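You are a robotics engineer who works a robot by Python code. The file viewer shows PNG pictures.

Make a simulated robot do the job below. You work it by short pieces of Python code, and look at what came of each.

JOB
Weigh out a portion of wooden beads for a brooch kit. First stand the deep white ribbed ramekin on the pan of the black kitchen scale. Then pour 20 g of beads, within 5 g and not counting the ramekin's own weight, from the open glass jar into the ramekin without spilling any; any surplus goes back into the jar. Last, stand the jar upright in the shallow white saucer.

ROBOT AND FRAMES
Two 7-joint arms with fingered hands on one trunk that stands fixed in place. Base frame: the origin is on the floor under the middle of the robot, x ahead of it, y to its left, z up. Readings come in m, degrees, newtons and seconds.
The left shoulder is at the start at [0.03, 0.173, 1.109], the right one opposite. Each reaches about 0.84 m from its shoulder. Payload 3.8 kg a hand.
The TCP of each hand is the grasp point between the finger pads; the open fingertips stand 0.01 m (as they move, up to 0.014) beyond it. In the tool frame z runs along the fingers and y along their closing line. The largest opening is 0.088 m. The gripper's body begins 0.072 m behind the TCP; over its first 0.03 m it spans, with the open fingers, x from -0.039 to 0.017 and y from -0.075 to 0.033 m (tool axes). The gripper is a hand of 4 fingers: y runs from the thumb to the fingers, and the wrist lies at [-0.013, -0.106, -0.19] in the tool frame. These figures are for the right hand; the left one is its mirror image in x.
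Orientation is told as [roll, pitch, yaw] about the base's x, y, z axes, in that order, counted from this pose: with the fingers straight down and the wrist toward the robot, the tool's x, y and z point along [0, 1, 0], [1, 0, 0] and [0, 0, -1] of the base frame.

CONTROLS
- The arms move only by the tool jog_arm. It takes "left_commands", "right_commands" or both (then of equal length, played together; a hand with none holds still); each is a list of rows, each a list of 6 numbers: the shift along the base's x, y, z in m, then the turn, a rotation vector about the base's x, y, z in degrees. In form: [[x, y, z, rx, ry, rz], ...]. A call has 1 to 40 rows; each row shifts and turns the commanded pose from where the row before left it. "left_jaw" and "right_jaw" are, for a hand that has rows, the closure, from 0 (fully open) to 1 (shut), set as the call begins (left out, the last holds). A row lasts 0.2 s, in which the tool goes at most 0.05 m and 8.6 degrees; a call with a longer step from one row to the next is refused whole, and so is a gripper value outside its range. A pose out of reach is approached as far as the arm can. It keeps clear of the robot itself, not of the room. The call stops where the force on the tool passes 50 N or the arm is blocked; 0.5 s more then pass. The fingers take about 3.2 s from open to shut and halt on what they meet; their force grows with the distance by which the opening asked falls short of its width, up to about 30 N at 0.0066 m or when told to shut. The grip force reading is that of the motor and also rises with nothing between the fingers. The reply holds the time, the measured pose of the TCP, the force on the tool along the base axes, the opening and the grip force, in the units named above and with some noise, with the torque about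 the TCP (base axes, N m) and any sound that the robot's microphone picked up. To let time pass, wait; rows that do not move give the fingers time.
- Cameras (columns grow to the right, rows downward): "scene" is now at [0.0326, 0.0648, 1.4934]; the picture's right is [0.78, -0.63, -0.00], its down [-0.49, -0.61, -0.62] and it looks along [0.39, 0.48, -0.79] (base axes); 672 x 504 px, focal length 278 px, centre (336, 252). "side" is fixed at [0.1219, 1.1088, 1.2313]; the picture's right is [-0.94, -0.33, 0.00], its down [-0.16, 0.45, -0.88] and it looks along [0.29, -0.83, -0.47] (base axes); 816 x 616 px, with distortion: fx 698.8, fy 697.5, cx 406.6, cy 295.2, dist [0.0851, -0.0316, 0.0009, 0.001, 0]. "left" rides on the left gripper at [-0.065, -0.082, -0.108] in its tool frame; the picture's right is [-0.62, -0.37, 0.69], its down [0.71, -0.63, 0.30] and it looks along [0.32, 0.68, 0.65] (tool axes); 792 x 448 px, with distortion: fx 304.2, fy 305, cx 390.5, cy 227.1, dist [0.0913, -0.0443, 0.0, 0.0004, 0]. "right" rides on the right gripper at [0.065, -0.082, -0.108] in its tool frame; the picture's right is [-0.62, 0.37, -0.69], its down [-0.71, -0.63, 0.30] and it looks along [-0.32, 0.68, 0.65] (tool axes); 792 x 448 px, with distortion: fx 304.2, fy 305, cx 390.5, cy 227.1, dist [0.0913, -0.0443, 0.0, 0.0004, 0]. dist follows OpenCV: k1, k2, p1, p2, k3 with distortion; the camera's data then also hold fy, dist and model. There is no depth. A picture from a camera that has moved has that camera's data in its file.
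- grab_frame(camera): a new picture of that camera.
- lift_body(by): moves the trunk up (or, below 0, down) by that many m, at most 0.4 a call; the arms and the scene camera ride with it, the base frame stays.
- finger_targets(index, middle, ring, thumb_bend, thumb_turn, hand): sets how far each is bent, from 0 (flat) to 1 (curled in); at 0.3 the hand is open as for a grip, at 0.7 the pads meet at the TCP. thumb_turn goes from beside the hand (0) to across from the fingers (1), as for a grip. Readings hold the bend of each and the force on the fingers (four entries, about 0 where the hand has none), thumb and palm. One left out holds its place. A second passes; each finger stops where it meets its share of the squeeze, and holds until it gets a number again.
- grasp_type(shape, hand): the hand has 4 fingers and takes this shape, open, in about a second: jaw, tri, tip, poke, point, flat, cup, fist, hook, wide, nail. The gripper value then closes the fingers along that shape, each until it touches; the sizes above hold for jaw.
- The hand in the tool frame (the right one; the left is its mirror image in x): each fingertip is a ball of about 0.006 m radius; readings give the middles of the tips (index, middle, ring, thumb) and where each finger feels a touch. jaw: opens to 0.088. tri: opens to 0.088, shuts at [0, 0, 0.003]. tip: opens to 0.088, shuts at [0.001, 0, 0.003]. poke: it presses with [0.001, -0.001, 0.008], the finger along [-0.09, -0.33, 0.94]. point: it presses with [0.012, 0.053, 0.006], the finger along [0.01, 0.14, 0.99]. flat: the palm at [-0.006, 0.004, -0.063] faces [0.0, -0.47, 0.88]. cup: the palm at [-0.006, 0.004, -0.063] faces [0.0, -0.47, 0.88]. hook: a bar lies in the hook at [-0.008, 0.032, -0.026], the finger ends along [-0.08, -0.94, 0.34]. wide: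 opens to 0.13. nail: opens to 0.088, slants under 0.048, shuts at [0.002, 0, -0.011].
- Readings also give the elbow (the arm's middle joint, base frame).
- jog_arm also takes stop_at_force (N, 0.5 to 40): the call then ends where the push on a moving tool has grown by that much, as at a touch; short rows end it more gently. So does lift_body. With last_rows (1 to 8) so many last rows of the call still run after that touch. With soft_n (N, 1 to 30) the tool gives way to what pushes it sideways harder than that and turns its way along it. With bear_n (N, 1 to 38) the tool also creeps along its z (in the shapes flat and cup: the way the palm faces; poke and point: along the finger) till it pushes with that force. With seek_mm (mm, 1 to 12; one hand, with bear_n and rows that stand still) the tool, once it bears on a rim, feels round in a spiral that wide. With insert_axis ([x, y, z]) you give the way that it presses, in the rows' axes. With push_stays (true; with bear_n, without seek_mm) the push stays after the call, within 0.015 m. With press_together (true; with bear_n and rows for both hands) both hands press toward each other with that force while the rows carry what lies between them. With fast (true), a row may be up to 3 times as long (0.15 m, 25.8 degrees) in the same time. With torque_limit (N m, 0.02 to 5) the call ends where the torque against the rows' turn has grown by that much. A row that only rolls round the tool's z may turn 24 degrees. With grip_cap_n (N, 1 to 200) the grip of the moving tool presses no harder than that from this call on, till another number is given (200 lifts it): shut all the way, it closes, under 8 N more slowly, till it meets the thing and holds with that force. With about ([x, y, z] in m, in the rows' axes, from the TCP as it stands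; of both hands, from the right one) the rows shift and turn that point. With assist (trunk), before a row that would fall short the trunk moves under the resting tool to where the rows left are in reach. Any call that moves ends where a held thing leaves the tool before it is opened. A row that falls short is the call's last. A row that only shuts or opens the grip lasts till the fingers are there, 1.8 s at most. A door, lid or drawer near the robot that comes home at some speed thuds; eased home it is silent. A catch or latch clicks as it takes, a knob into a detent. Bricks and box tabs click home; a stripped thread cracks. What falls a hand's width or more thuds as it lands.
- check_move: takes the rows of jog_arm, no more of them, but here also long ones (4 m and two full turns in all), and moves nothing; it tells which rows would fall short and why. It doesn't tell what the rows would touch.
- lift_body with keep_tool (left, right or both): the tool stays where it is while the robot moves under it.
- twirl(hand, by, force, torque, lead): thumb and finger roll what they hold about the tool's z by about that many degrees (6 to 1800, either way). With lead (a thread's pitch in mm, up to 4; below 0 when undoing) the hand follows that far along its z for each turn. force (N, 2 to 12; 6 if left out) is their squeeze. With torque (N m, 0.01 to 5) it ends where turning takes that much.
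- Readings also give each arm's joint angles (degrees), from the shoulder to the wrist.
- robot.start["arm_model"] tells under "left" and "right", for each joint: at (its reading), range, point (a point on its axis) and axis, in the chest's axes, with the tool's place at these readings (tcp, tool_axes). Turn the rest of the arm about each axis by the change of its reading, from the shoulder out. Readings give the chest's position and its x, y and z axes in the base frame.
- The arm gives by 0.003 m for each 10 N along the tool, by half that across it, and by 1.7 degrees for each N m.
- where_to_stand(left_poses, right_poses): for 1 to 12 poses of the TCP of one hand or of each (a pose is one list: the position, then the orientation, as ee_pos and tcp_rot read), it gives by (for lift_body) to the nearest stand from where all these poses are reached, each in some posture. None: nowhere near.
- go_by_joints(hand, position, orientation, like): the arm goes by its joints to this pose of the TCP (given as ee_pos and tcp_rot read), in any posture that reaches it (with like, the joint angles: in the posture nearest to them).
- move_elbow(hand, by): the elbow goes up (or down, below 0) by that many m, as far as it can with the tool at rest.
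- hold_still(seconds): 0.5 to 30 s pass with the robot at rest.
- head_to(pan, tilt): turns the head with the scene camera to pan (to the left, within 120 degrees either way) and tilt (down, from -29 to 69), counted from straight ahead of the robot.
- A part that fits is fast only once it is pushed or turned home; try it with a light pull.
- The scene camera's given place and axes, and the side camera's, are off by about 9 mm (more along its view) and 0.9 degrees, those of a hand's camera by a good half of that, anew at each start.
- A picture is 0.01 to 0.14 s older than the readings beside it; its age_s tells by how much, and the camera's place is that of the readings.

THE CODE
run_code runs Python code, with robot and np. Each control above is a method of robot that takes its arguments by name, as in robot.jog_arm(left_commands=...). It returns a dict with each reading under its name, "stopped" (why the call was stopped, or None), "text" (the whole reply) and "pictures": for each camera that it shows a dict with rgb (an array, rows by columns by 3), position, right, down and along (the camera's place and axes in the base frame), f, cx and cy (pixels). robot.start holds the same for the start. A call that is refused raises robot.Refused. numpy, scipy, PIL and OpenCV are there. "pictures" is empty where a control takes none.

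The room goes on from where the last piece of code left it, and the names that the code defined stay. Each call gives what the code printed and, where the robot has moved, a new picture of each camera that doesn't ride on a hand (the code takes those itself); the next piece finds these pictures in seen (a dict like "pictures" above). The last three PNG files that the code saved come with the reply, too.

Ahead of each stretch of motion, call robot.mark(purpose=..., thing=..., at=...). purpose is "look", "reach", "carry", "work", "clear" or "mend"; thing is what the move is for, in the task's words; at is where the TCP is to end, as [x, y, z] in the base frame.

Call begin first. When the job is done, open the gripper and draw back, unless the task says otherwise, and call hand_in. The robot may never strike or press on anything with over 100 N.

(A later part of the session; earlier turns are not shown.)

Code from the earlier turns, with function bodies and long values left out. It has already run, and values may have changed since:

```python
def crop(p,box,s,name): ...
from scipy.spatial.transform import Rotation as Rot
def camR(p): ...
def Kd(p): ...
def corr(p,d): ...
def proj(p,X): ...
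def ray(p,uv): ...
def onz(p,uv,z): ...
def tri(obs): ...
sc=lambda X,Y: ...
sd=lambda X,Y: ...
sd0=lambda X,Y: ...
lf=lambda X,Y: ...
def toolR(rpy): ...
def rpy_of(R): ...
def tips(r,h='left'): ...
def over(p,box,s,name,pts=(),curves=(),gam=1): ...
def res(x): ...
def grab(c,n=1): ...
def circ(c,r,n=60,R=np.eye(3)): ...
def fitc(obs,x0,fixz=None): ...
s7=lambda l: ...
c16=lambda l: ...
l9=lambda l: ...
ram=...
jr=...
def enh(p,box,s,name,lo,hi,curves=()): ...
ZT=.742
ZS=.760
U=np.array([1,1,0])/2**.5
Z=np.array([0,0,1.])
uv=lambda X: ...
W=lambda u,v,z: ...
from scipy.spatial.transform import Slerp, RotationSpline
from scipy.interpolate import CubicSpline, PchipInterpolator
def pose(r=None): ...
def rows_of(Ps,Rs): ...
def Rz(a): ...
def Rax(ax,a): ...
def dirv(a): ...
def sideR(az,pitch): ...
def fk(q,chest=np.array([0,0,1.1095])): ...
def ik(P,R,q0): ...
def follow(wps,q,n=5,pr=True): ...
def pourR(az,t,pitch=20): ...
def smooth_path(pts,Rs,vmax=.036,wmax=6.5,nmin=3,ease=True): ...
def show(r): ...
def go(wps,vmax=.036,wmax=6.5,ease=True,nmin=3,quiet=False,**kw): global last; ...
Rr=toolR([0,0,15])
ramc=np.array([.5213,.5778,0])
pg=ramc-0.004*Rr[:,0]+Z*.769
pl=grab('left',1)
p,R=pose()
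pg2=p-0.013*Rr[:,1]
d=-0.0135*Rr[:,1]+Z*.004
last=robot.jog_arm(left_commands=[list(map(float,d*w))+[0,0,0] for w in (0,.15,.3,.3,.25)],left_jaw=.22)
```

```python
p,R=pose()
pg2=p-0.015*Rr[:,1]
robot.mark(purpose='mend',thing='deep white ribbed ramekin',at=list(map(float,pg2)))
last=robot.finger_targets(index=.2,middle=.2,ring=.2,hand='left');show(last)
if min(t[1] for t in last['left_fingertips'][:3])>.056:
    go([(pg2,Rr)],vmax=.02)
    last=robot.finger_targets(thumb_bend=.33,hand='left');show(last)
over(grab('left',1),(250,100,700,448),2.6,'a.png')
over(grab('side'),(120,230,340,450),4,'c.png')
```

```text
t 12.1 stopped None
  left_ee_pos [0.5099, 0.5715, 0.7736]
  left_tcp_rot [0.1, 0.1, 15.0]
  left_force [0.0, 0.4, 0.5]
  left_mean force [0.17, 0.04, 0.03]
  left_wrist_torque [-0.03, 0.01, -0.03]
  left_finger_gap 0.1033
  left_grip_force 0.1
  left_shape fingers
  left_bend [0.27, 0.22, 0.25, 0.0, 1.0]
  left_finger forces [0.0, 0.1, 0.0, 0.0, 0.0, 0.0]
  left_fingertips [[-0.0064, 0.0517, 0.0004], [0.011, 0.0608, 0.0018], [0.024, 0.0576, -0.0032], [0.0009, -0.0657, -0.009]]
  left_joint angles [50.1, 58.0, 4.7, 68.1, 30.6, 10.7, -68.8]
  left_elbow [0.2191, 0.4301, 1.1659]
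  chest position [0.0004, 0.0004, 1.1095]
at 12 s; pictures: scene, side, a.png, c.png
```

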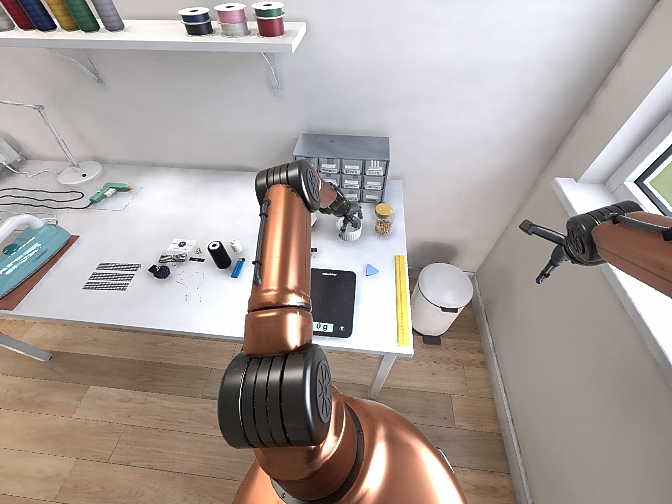

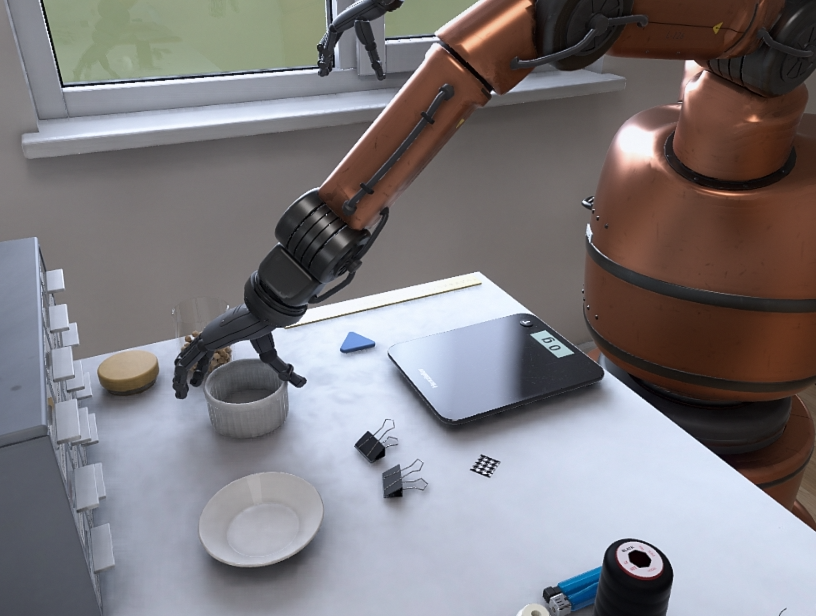

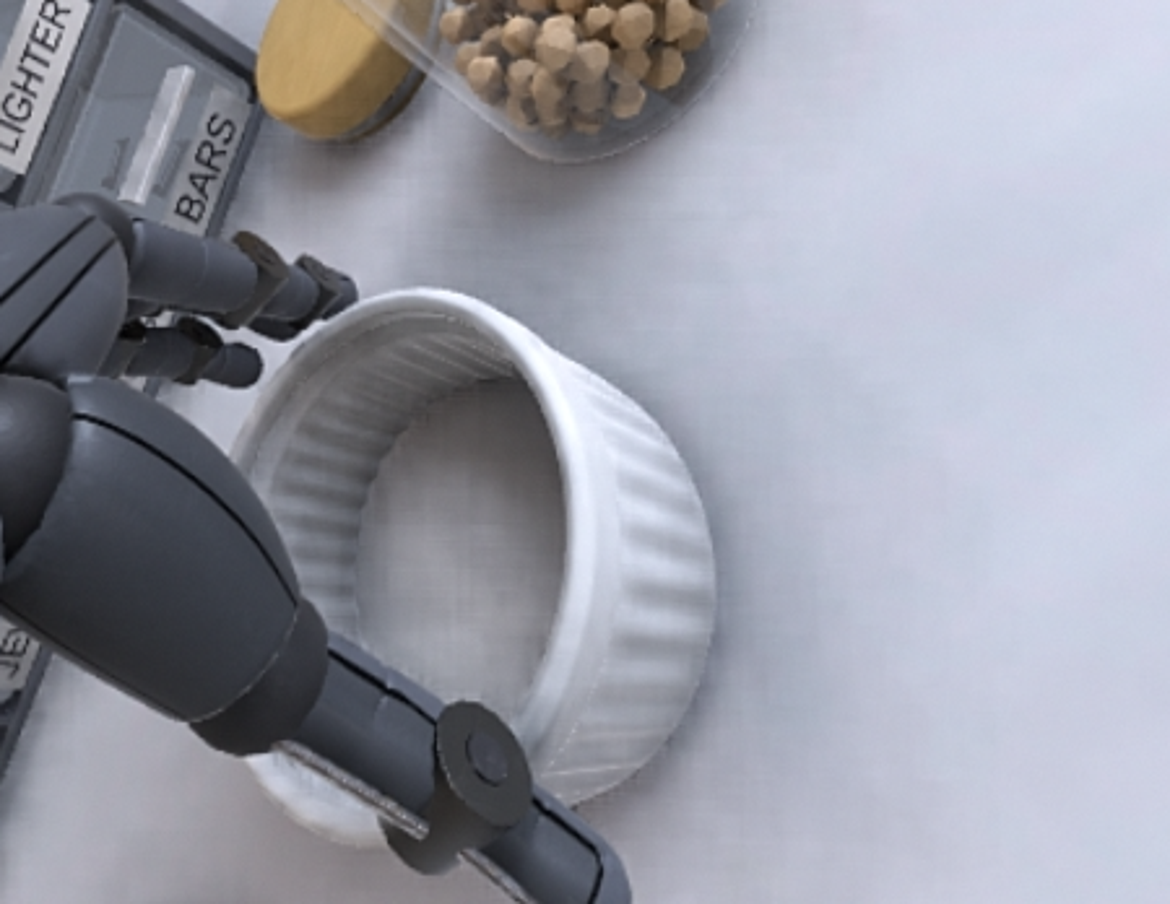

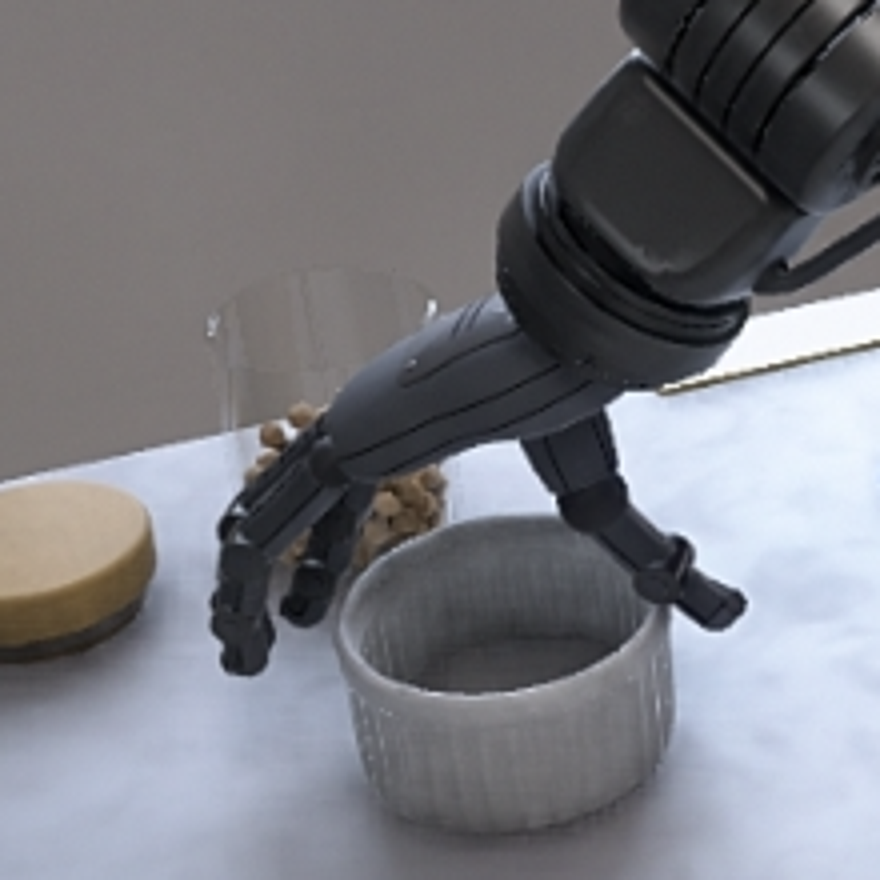

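```python
p,R=pose()
pg2=p-0.0095*Rr[:,1]
robot.mark(purpose='mend',thing='deep white ribbed ramekin',at=list(map(float,pg2)))
go([(pg2,Rr)],vmax=.02,quiet=True)
last=robot.finger_targets(thumb_bend=.3,hand='left');show(last)
over(grab('left',1),(250,100,700,448),2.6,'a.png')
over(grab('side'),(120,230,340,450),4,'c.png')
```

```text
t 14.7 stopped None
  left_ee_pos [0.5007, 0.5683, 0.7755]
  left_tcp_rot [0.1, 0.2, 15.0]
  left_force [-0.7, -0.4, -0.1]
  left_mean force [-0.47, -0.1, 0.31]
  left_wrist_torque [0.01, -0.05, -0.04]
  left_finger_gap 0.0925
  left_grip_force 0.0
  left_shape fingers
  left_bend [0.2, 0.2, 0.2, 0.33, 1.0]
  left_finger forces [0.0, 0.0, 0.0, 0.0, 0.0, 0.1]
  left_fingertips [[-0.0073, 0.0614, -0.0032], [0.009, 0.0637, 0.0007], [0.0246, 0.0626, -0.0042], [0.0038, -0.0462, 0.0019]]
  left_joint angles [51.8, 56.6, 6.8, 71.1, 30.3, 9.0, -70.2]
  left_elbow [0.2113, 0.4343, 1.1701]
  chest position [0.0004, 0.0004, 1.1095]
at 15 s; pictures: scene, side, a.png, c.png
```

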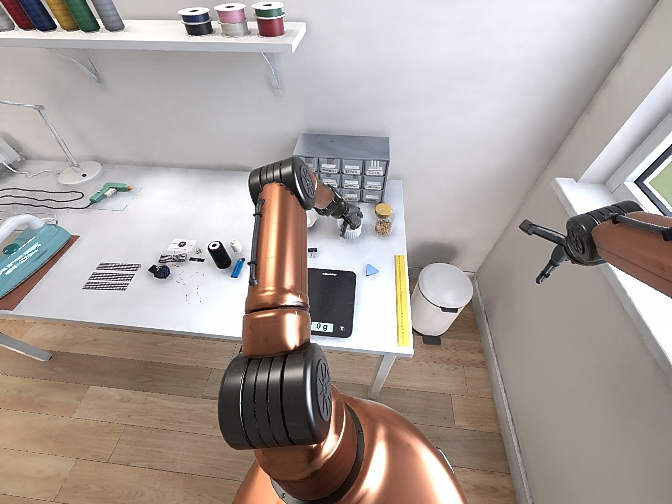

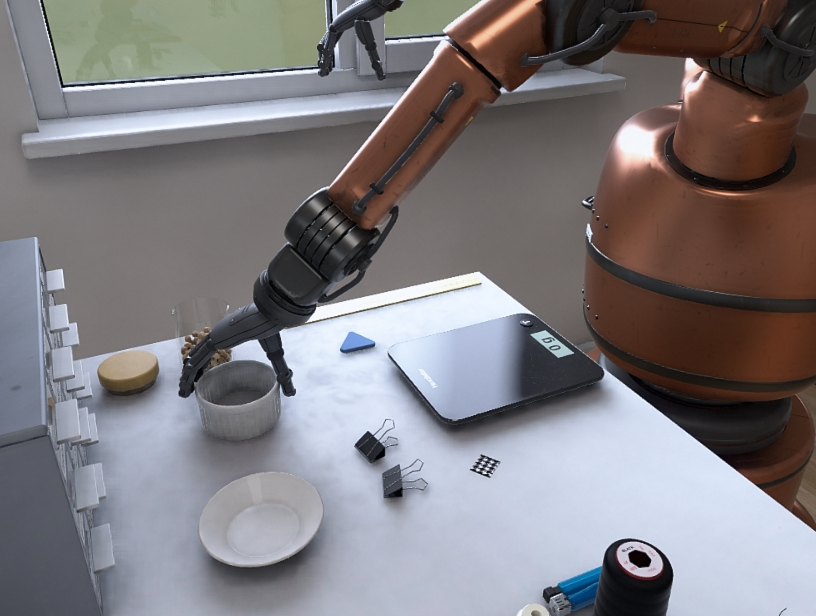

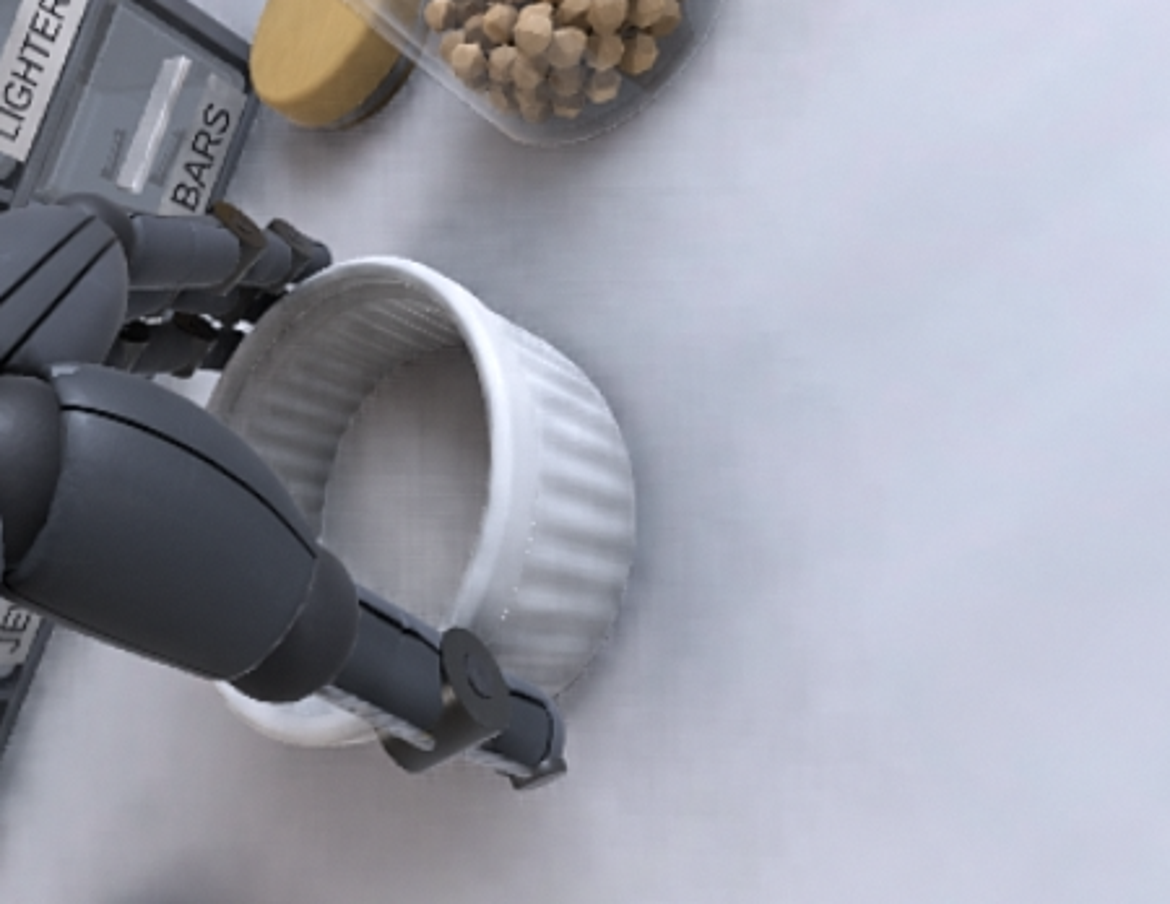

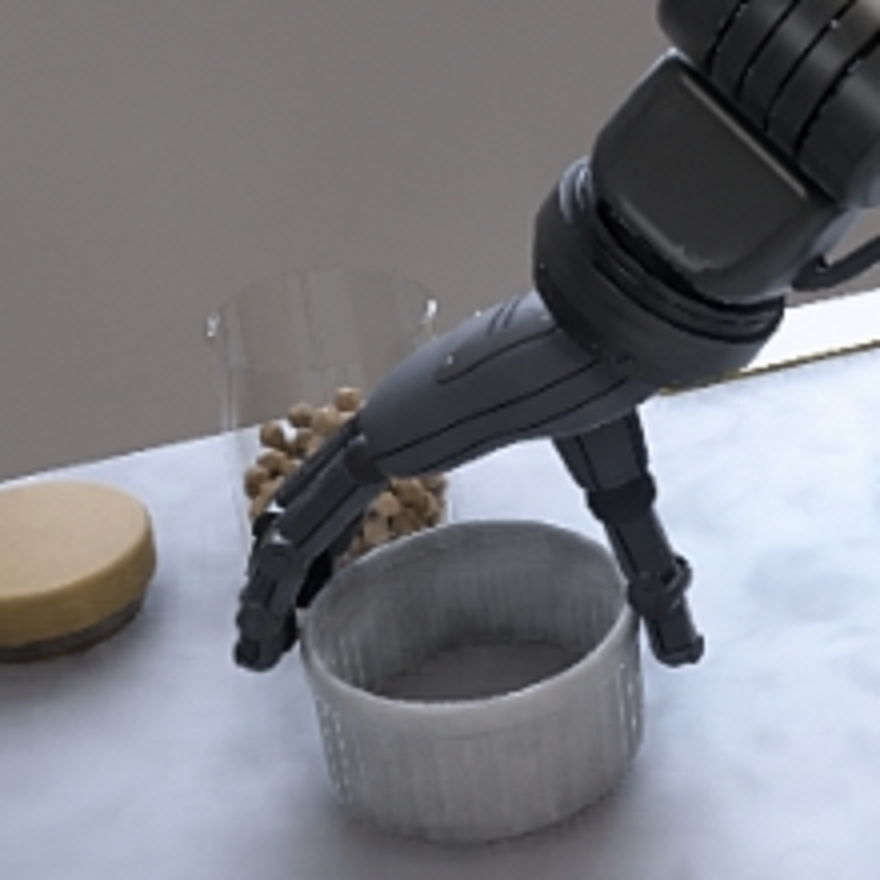

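```python
pl=grab('left',2);ps=grab('side',2)
obs=[(pl,[(250+X/2.6,100+Y/2.6) for X,Y in [(385,256),(440,272),(490,325),(512,420),(508,520),(475,620),(320,746),(250,725),(225,370),(290,288)]]),
(ps,[(120+X/4,230+Y/4) for X,Y in [(301,635),(340,570),(420,530),(500,519),(590,540),(634,590),(600,660),(520,700),(430,710),(340,688)]])]
x,e=fitc(obs,ram);print(x,e)
p,R=pose();print(R.T@(x[:3]-p))
x1,e=fitc(obs[:1],ram,fixz=.786);print(x1,e,R.T@(x1[:3]-p))
```

```text
[0.5057 0.5801 0.7874 0.0443] 0.0007203597091130628
[ 0.0101  0.0079 -0.0119]
[0.5073 0.5816 0.786  0.045 ] 0.0002730032240176071 [ 0.0112  0.0097 -0.0105]
at 15 s; pictures: none, as the robot has not moved
```

```python
robot.mark(purpose='reach',thing='deep white ribbed ramekin',at=list(map(float,pose()[0])))
last=robot.finger_targets(index=.5,middle=.5,ring=.5,thumb_bend=.45,hand='left');show(last)
over(grab('left',1),(250,100,700,448),2.6,'a.png')
over(grab('side'),(120,230,340,450),4,'c.png')
```

```text
t 16.2 stopped None
  left_ee_pos [0.5006, 0.5681, 0.7755]
  left_tcp_rot [0.1, -0.2, 15.0]
  left_force [0.8, 0.8, 0.4]
  left_mean force [0.64, 0.17, 0.92]
  left_wrist_torque [0.08, -0.11, 0.01]
  left_finger_gap 0.0784
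  left_grip_force 9.7
  left_shape fingers
  left_bend [0.35, 0.34, 0.35, 0.38, 0.96]
  left_finger forces [2.2, 3.9, 4.1, 0.0, 8.5, 0.1]
  left_fingertips [[-0.007, 0.0444, 0.0027], [0.0106, 0.0457, 0.0051], [0.0238, 0.0438, 0.0018], [-0.002, -0.0483, 0.0007]]
  left_touch [[-0.0056, 0.0377, -0.0112], [0.0106, 0.0405, 0.0052], [0.0228, 0.0407, 0.0006], [-0.0007, -0.0449, -0.0084]]
  left_joint angles [52.5, 56.6, 7.9, 71.5, 30.2, 8.4, -70.9]
  left_elbow [0.2102, 0.439, 1.1716]
  chest position [0.0004, 0.0004, 1.1095]
at 16 s; pictures: scene, side, a.png, c.png
```

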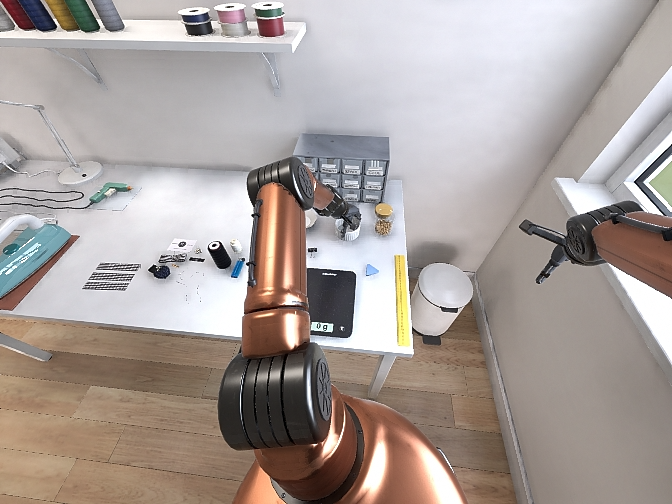

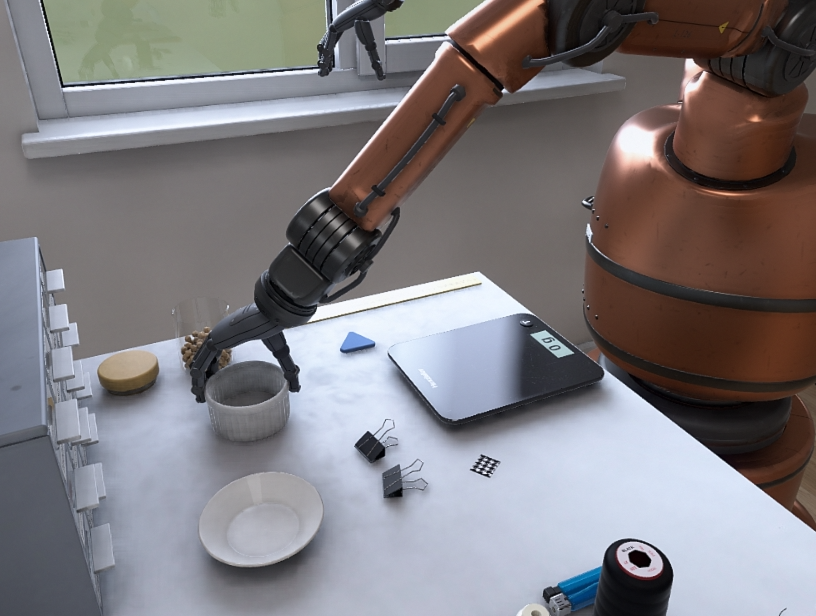

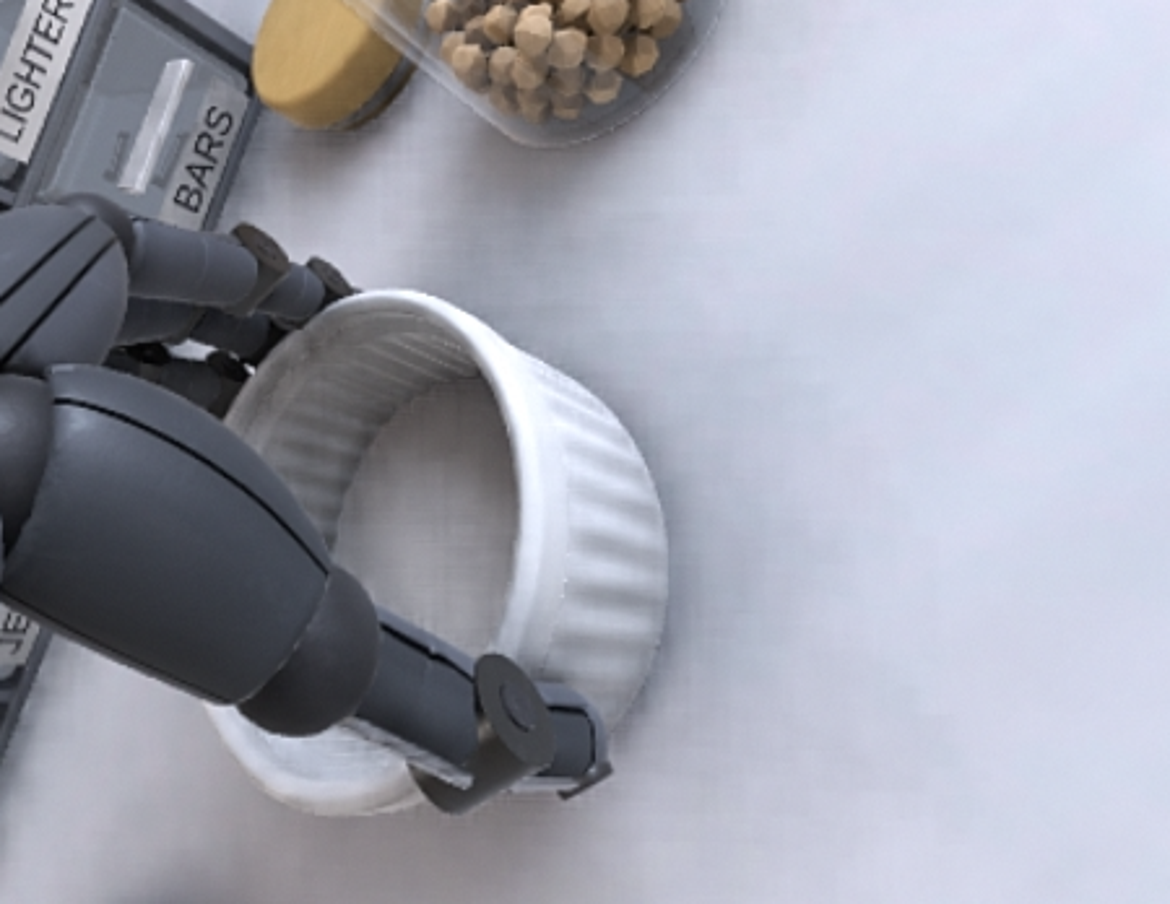

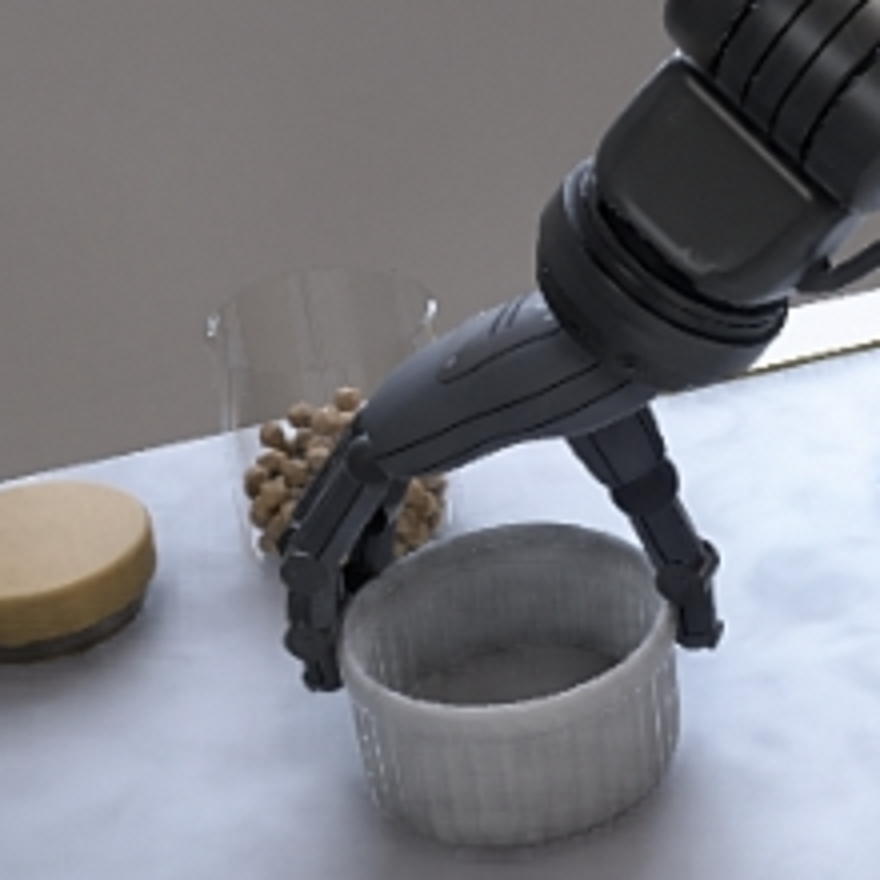

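```python
p,R=pose(); zgrip=p[2]
off_ram=np.array([.013,-.002,0])
ram_goal=W(.485,.098,0)
pplace=ram_goal-Rr@off_ram+Z*(zgrip+ZS-ZT)
robot.mark(purpose='carry',thing='deep white ribbed ramekin',at=list(map(float,pplace)))
go([(p+Z*.022,Rr)],vmax=.012)
over(grab('left',1),(250,100,700,448),2.6,'a.png')
over(grab('side'),(120,230,340,450),4,'c.png')
```

```text
t 17.3 stopped None
  left_ee_pos [0.4994, 0.5682, 0.7964]
  left_tcp_rot [0.1, 0.0, 14.9]
  left_force [0.2, 0.0, -1.7]
  left_wrist_torque [-0.03, -0.02, -0.03]
  left_finger_gap 0.0782
  left_grip_force 10.3
  left_shape fingers
  left_bend [0.35, 0.34, 0.35, 0.38, 0.96]
  left_finger forces [2.1, 4.1, 4.7, 0.0, 10.1, 0.0]
  left_fingertips [[-0.007, 0.0444, 0.0027], [0.0101, 0.0451, 0.0064], [0.0238, 0.0438, 0.0018], [-0.0027, -0.0481, 0.0012]]
  left_touch [[-0.0058, 0.0386, -0.0103], [0.0103, 0.0413, 0.0057], [0.0231, 0.0403, 0.001], [-0.0008, -0.0454, -0.008]]
  left_joint angles [51.2, 53.4, 6.1, 73.4, 30.3, 9.7, -69.2]
  left_elbow [0.2095, 0.4344, 1.1891]
  chest position [0.0005, 0.0005, 1.1095]
at 17 s; pictures: scene, side, a.png, c.png
```

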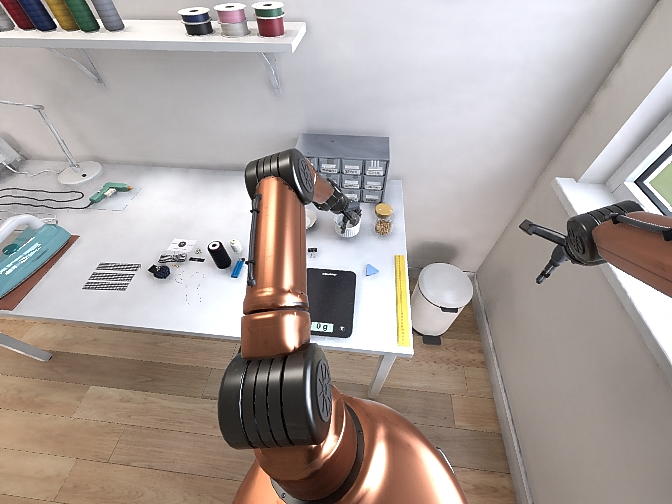

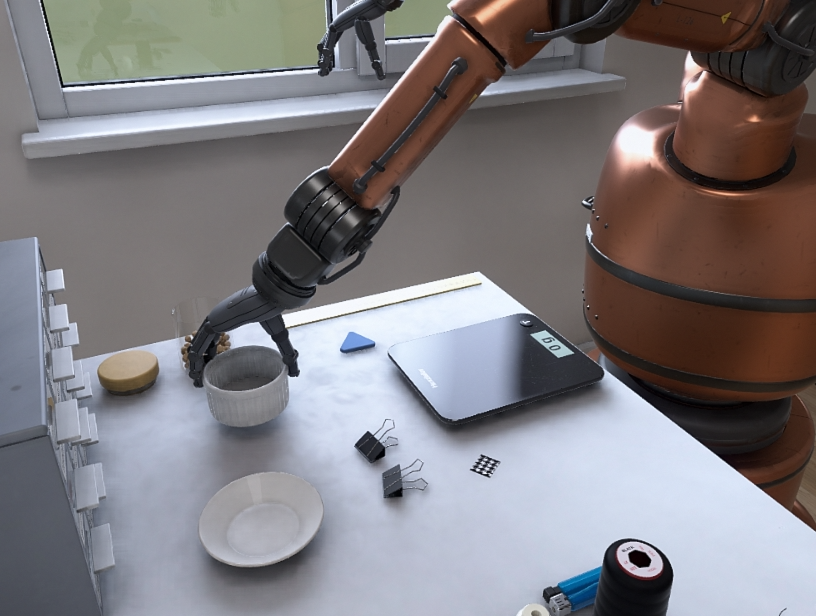

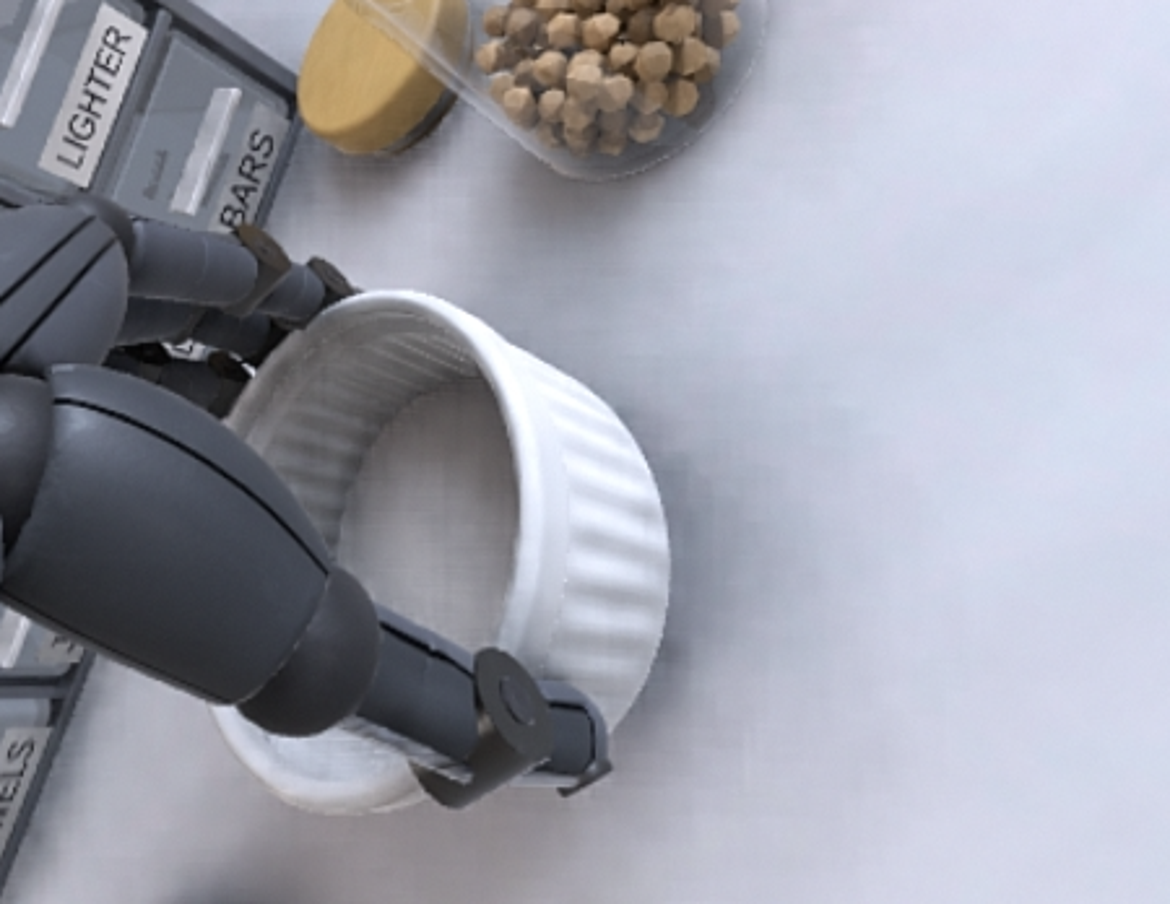

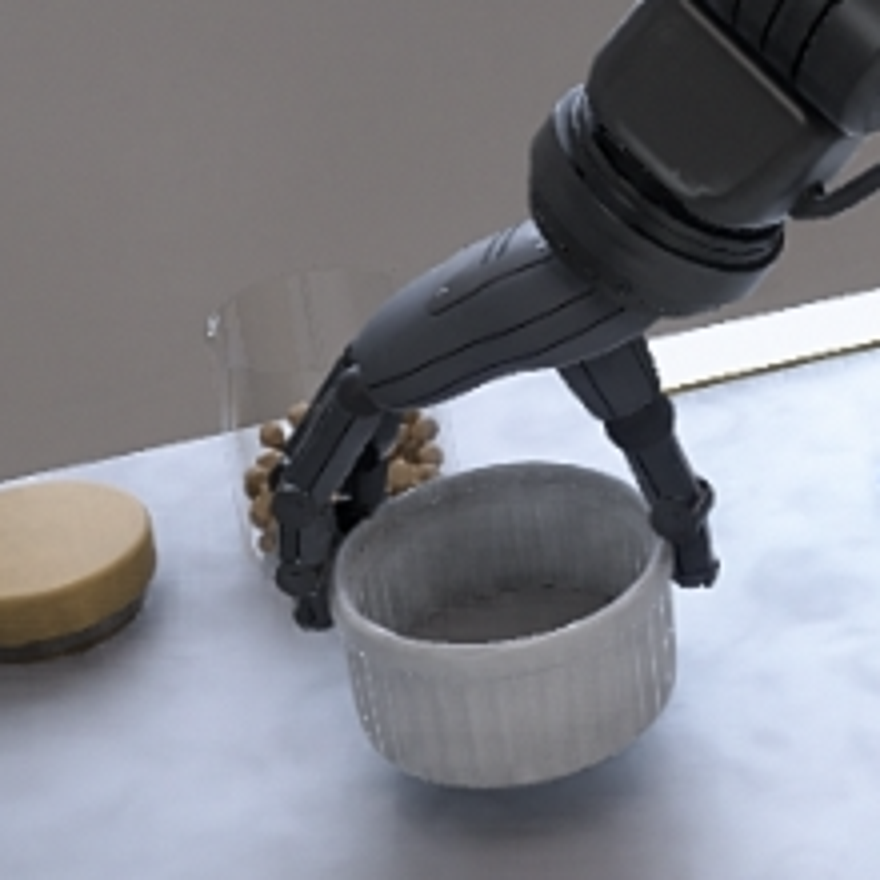

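```python
p,R=pose()
ram_goal=W(.488,.098,0)
pplace=ram_goal-Rr@off_ram+Z*(zgrip+ZS-ZT)
robot.mark(purpose='carry',thing='deep white ribbed ramekin',at=list(map(float,pplace)))
a=p+(pplace-p)*.18;a[2]=.828
b=p+(pplace-p)*.9;b[2]=.825
go([(a,Rr),(b,Rr),(pplace+Z*.009,Rr)],vmax=.028)
if not last['stopped']:
    last=robot.jog_arm(left_commands=[[0,0,-.002,0,0,0]]*8,stop_at_force=2.0);show(last)
over(grab('left',1),(250,50,792,448),2.2,'a.png')
over(grab('side'),(380,240,620,450),4,'c.png')
```

```text
t 20.3 stopped None
  left_ee_pos [0.2809, 0.4012, 0.8007]
  left_tcp_rot [-0.2, 0.2, 15.1]
  left_force [0.5, -0.4, -2.2]
  left_wrist_torque [-0.05, 0.01, -0.02]
  left_finger_gap 0.0782
  left_grip_force 10.6
  left_shape fingers
  left_bend [0.35, 0.34, 0.35, 0.38, 0.96]
  left_finger forces [1.9, 4.1, 4.7, 0.0, 10.0, 0.1]
  left_fingertips [[-0.007, 0.0444, 0.0027], [0.0101, 0.0451, 0.0064], [0.0238, 0.0438, 0.0018], [-0.0027, -0.0481, 0.0012]]
  left_touch [[-0.0058, 0.0391, -0.0099], [0.0093, 0.0413, 0.0048], [0.0236, 0.0411, 0.001], [-0.001, -0.0449, -0.0087]]
  left_joint angles [99.3, 43.6, 45.6, 139.0, 6.7, -32.5, -72.1]
  left_elbow [0.0171, 0.4734, 1.2322]
  chest position [0.0003, 0.0005, 1.1095]
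t 22.1 stopped stopped in row 7 (left hand): the force on the tool changed by as much as was asked; the commanded pose now lies on the row's line, as far along as the tool got
  left_ee_pos [0.2826, 0.4026, 0.7951]
  left_tcp_rot [-0.2, 0.2, 15.0]
  left_force [0.8, -0.3, -0.6]
  left_wrist_torque [-0.04, -0.04, -0.01]
  left_finger_gap 0.0781
  left_grip_force 11.1
  left_shape fingers
  left_bend [0.36, 0.34, 0.35, 0.38, 0.96]
  left_finger forces [1.9, 4.2, 4.8, 0.0, 10.1, 0.0]
  left_fingertips [[-0.007, 0.0444, 0.0027], [0.0101, 0.0451, 0.0064], [0.0238, 0.0438, 0.0018], [-0.0027, -0.0481, 0.0012]]
  left_touch [[-0.0063, 0.0382, -0.0094], [0.0097, 0.0406, 0.0055], [0.0231, 0.0414, 0.0006], [-0.0009, -0.0446, -0.0086]]
  left_joint angles [99.0, 45.1, 44.8, 138.4, 6.0, -33.2, -72.5]
  left_elbow [0.017, 0.4766, 1.2221]
  chest position [0.0004, 0.0004, 1.1096]
at 22 s; pictures: scene, side, a.png, c.png
```

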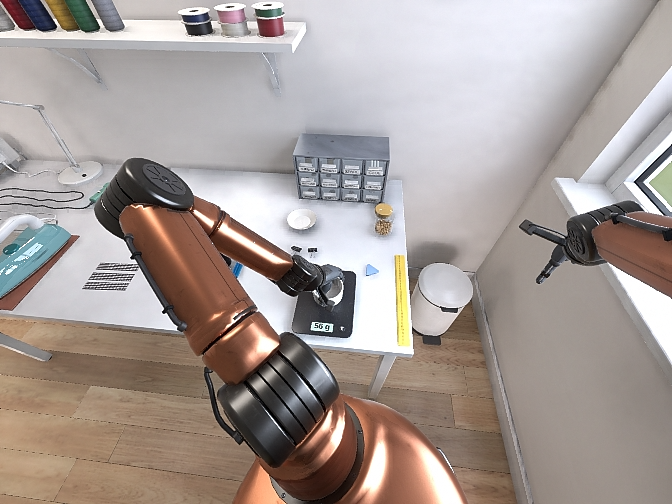

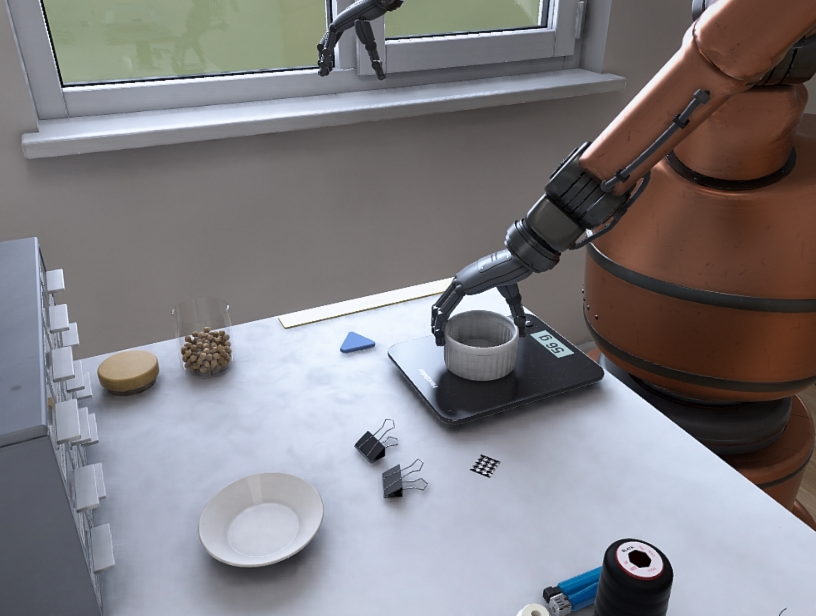

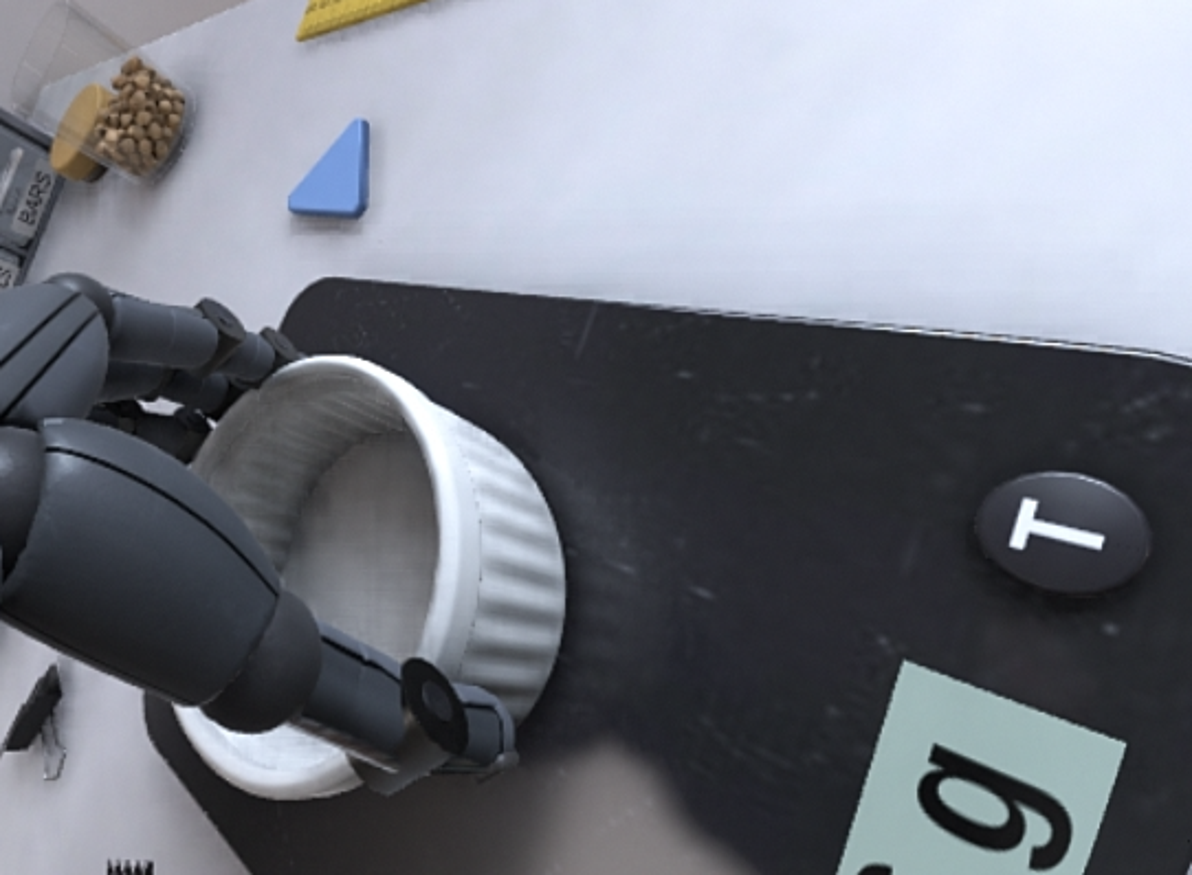

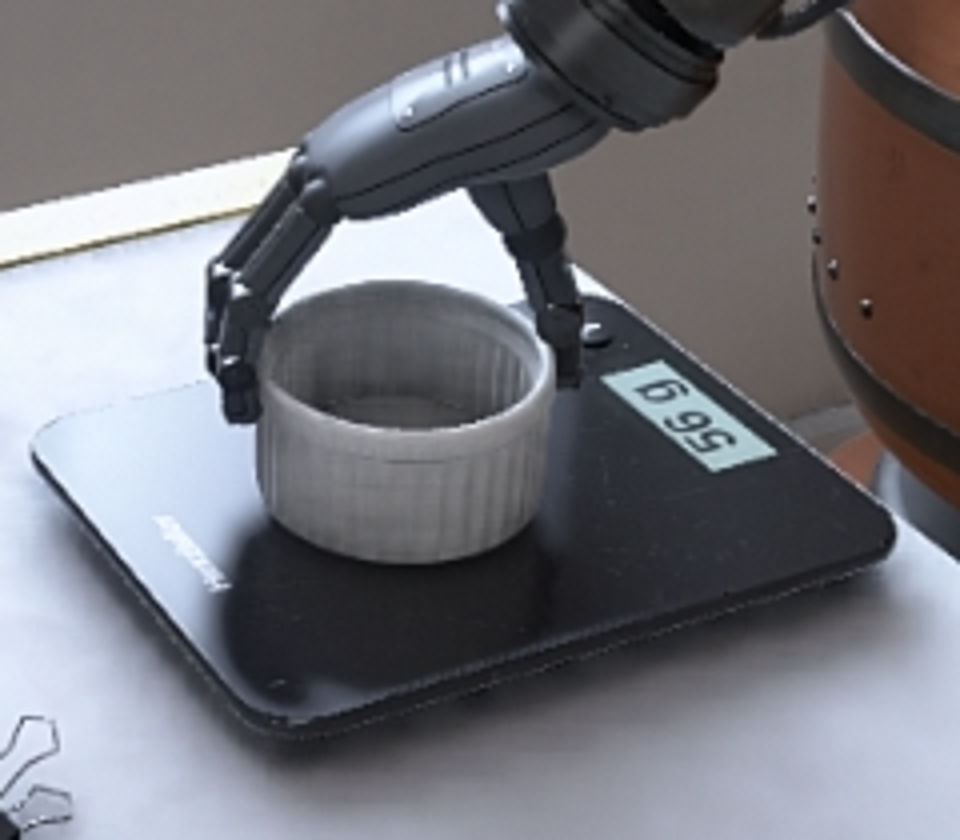

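```python
HJ=.078;RJ=.032
def jar_tool(pitch,h=.053,depth=.012):
    R=sideR(0,pitch); tcp=np.array([depth,0,h])
    return R.T@(-tcp),R.T@Z   # base centre, axis in tool frame
def pour_pose(az,t,lip,pitch=20,phi=0):
    b,a=jar_tool(pitch);Ru=sideR(az+phi,pitch)
    lip_t=b+a*HJ+Ru.T@dirv(az)*RJ
    R=Rax(np.cross(Z,dirv(az)),t)@Ru
    return lip-R@lip_t,R
q0=np.array(last['left_joint angles'])
for phi in (0,20):
  for az in (-20,-45,-70,-95):
    q=q0.copy();out=[]
    for t in (70,45,70,85,100):
        lip=ram_goal-dirv(az)*.015+Z*.818
        P,R=pour_pose(az,t,lip,phi=phi);q,e=ik(P,R,q);out.append((t,np.round(q).astype(int).tolist(),round(e,1)))
    print(phi,az,*out[1:])
```

```text
0 -20 (45, [125, 61, 59, 144, 7, -51, -40], np.float64(16.7)) (70, [104, 53, 62, 144, 39, -76, -53], np.float64(16.2)) (85, [91, 52, 59, 143, 51, -90, -57], np.float64(0.0)) (100, [79, 55, 55, 136, 62, -102, -63], np.float64(0.0))
0 -45 (45, [126, 53, 59, 135, -2, -21, -46], np.float64(0.0)) (70, [106, 39, 51, 144, 20, -48, -58], np.float64(0.0)) (85, [92, 40, 48, 144, 34, -65, -67], np.float64(5.5)) (100, [78, 44, 44, 144, 44, -84, -72], np.float64(0.0))
0 -70 (45, [118, 51, 56, 120, 8, 7, -69], np.float64(0.0)) (70, [110, 39, 53, 135, 10, -23, -73], np.float64(0.0)) (85, [100, 37, 48, 142, 15, -45, -79], np.float64(0.0)) (100, [89, 42, 45, 144, 22, -67, -89], np.float64(11.4))
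0 -95 (45, [104, 50, 47, 104, 2, 31, -75], np.float64(0.0)) (70, [107, 40, 51, 124, -3, 0, -80], np.float64(0.0)) (85, [104, 36, 48, 135, -4, -21, -85], np.float64(0.0)) (100, [98, 37, 44, 143, -3, -45, -93], np.float64(0.0))
20 -20 (45, [118, 78, 51, 144, -12, -85, -37], np.float64(33.5)) (70, [100, 77, 58, 144, 13, -112, -54], np.float64(27.8)) (85, [77, 59, 43, 144, 38, -112, -38], np.float64(7.7)) (100, [62, 56, 35, 140, 53, -112, -40], np.float64(0.0))
20 -45 (45, [126, 62, 52, 143, -22, -50, -35], np.float64(0.0)) (70, [111, 60, 51, 144, -3, -72, -58], np.float64(26.2)) (85, [102, 67, 53, 144, 4, -93, -74], np.float64(30.2)) (100, [93, 72, 52, 144, 6, -112, -86], np.float64(19.7))
20 -70 (45, [126, 59, 56, 128, -53, -18, -14], np.float64(0.1)) (70, [111, 45, 43, 141, -28, -47, -44], np.float64(0.0)) (85, [104, 46, 39, 144, -19, -62, -61], np.float64(9.5)) (100, [98, 55, 39, 144, -15, -78, -80], np.float64(25.1))
20 -95 (45, [124, 70, 69, 112, -22, 21, -59], np.float64(0.0)) (70, [126, 61, 65, 127, -34, -6, -64], np.float64(0.0)) (85, [123, 56, 59, 135, -34, -25, -74], np.float64(0.0)) (100, [120, 56, 53, 142, -34, -43, -89], np.float64(0.0))
at 22 s; pictures: none, as the robot has not moved
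```

```python
p,R=pose()
robot.mark(purpose='clear',thing='deep white ribbed ramekin',at=list(map(float,p+Z*.045)))
last=robot.finger_targets(index=.2,middle=.2,ring=.2,thumb_bend=.15,hand='left');show(last)
over(grab('left',1),(250,50,792,448),2.2,'a.png')
over(grab('side'),(380,240,620,450),4,'c.png')
```

```text
t 23.3 stopped None
  left_ee_pos [0.2828, 0.4029, 0.7953]
  left_tcp_rot [-0.1, 0.3, 15.0]
  left_force [0.7, 0.2, 0.4]
  left_mean force [-0.27, -0.4, -0.16]
  left_wrist_torque [0.01, -0.03, -0.01]
  left_finger_gap 0.1022
  left_grip_force 0.0
  left_shape fingers
  left_bend [0.2, 0.2, 0.21, 0.34, 0.99]
  left_finger forces [0.0, 0.0, 0.0, 0.0, 0.0, 0.0]
  left_fingertips [[-0.0069, 0.0608, -0.003], [0.0087, 0.0637, 0.0009], [0.0243, 0.0612, -0.0036], [0.0023, -0.0558, -0.0006]]
  left_joint angles [98.9, 45.1, 44.7, 138.4, 6.1, -33.2, -72.5]
  left_elbow [0.0167, 0.4756, 1.2247]
  chest position [0.0003, 0.0004, 1.1096]
at 23 s; pictures: scene, side, a.png, c.png
```

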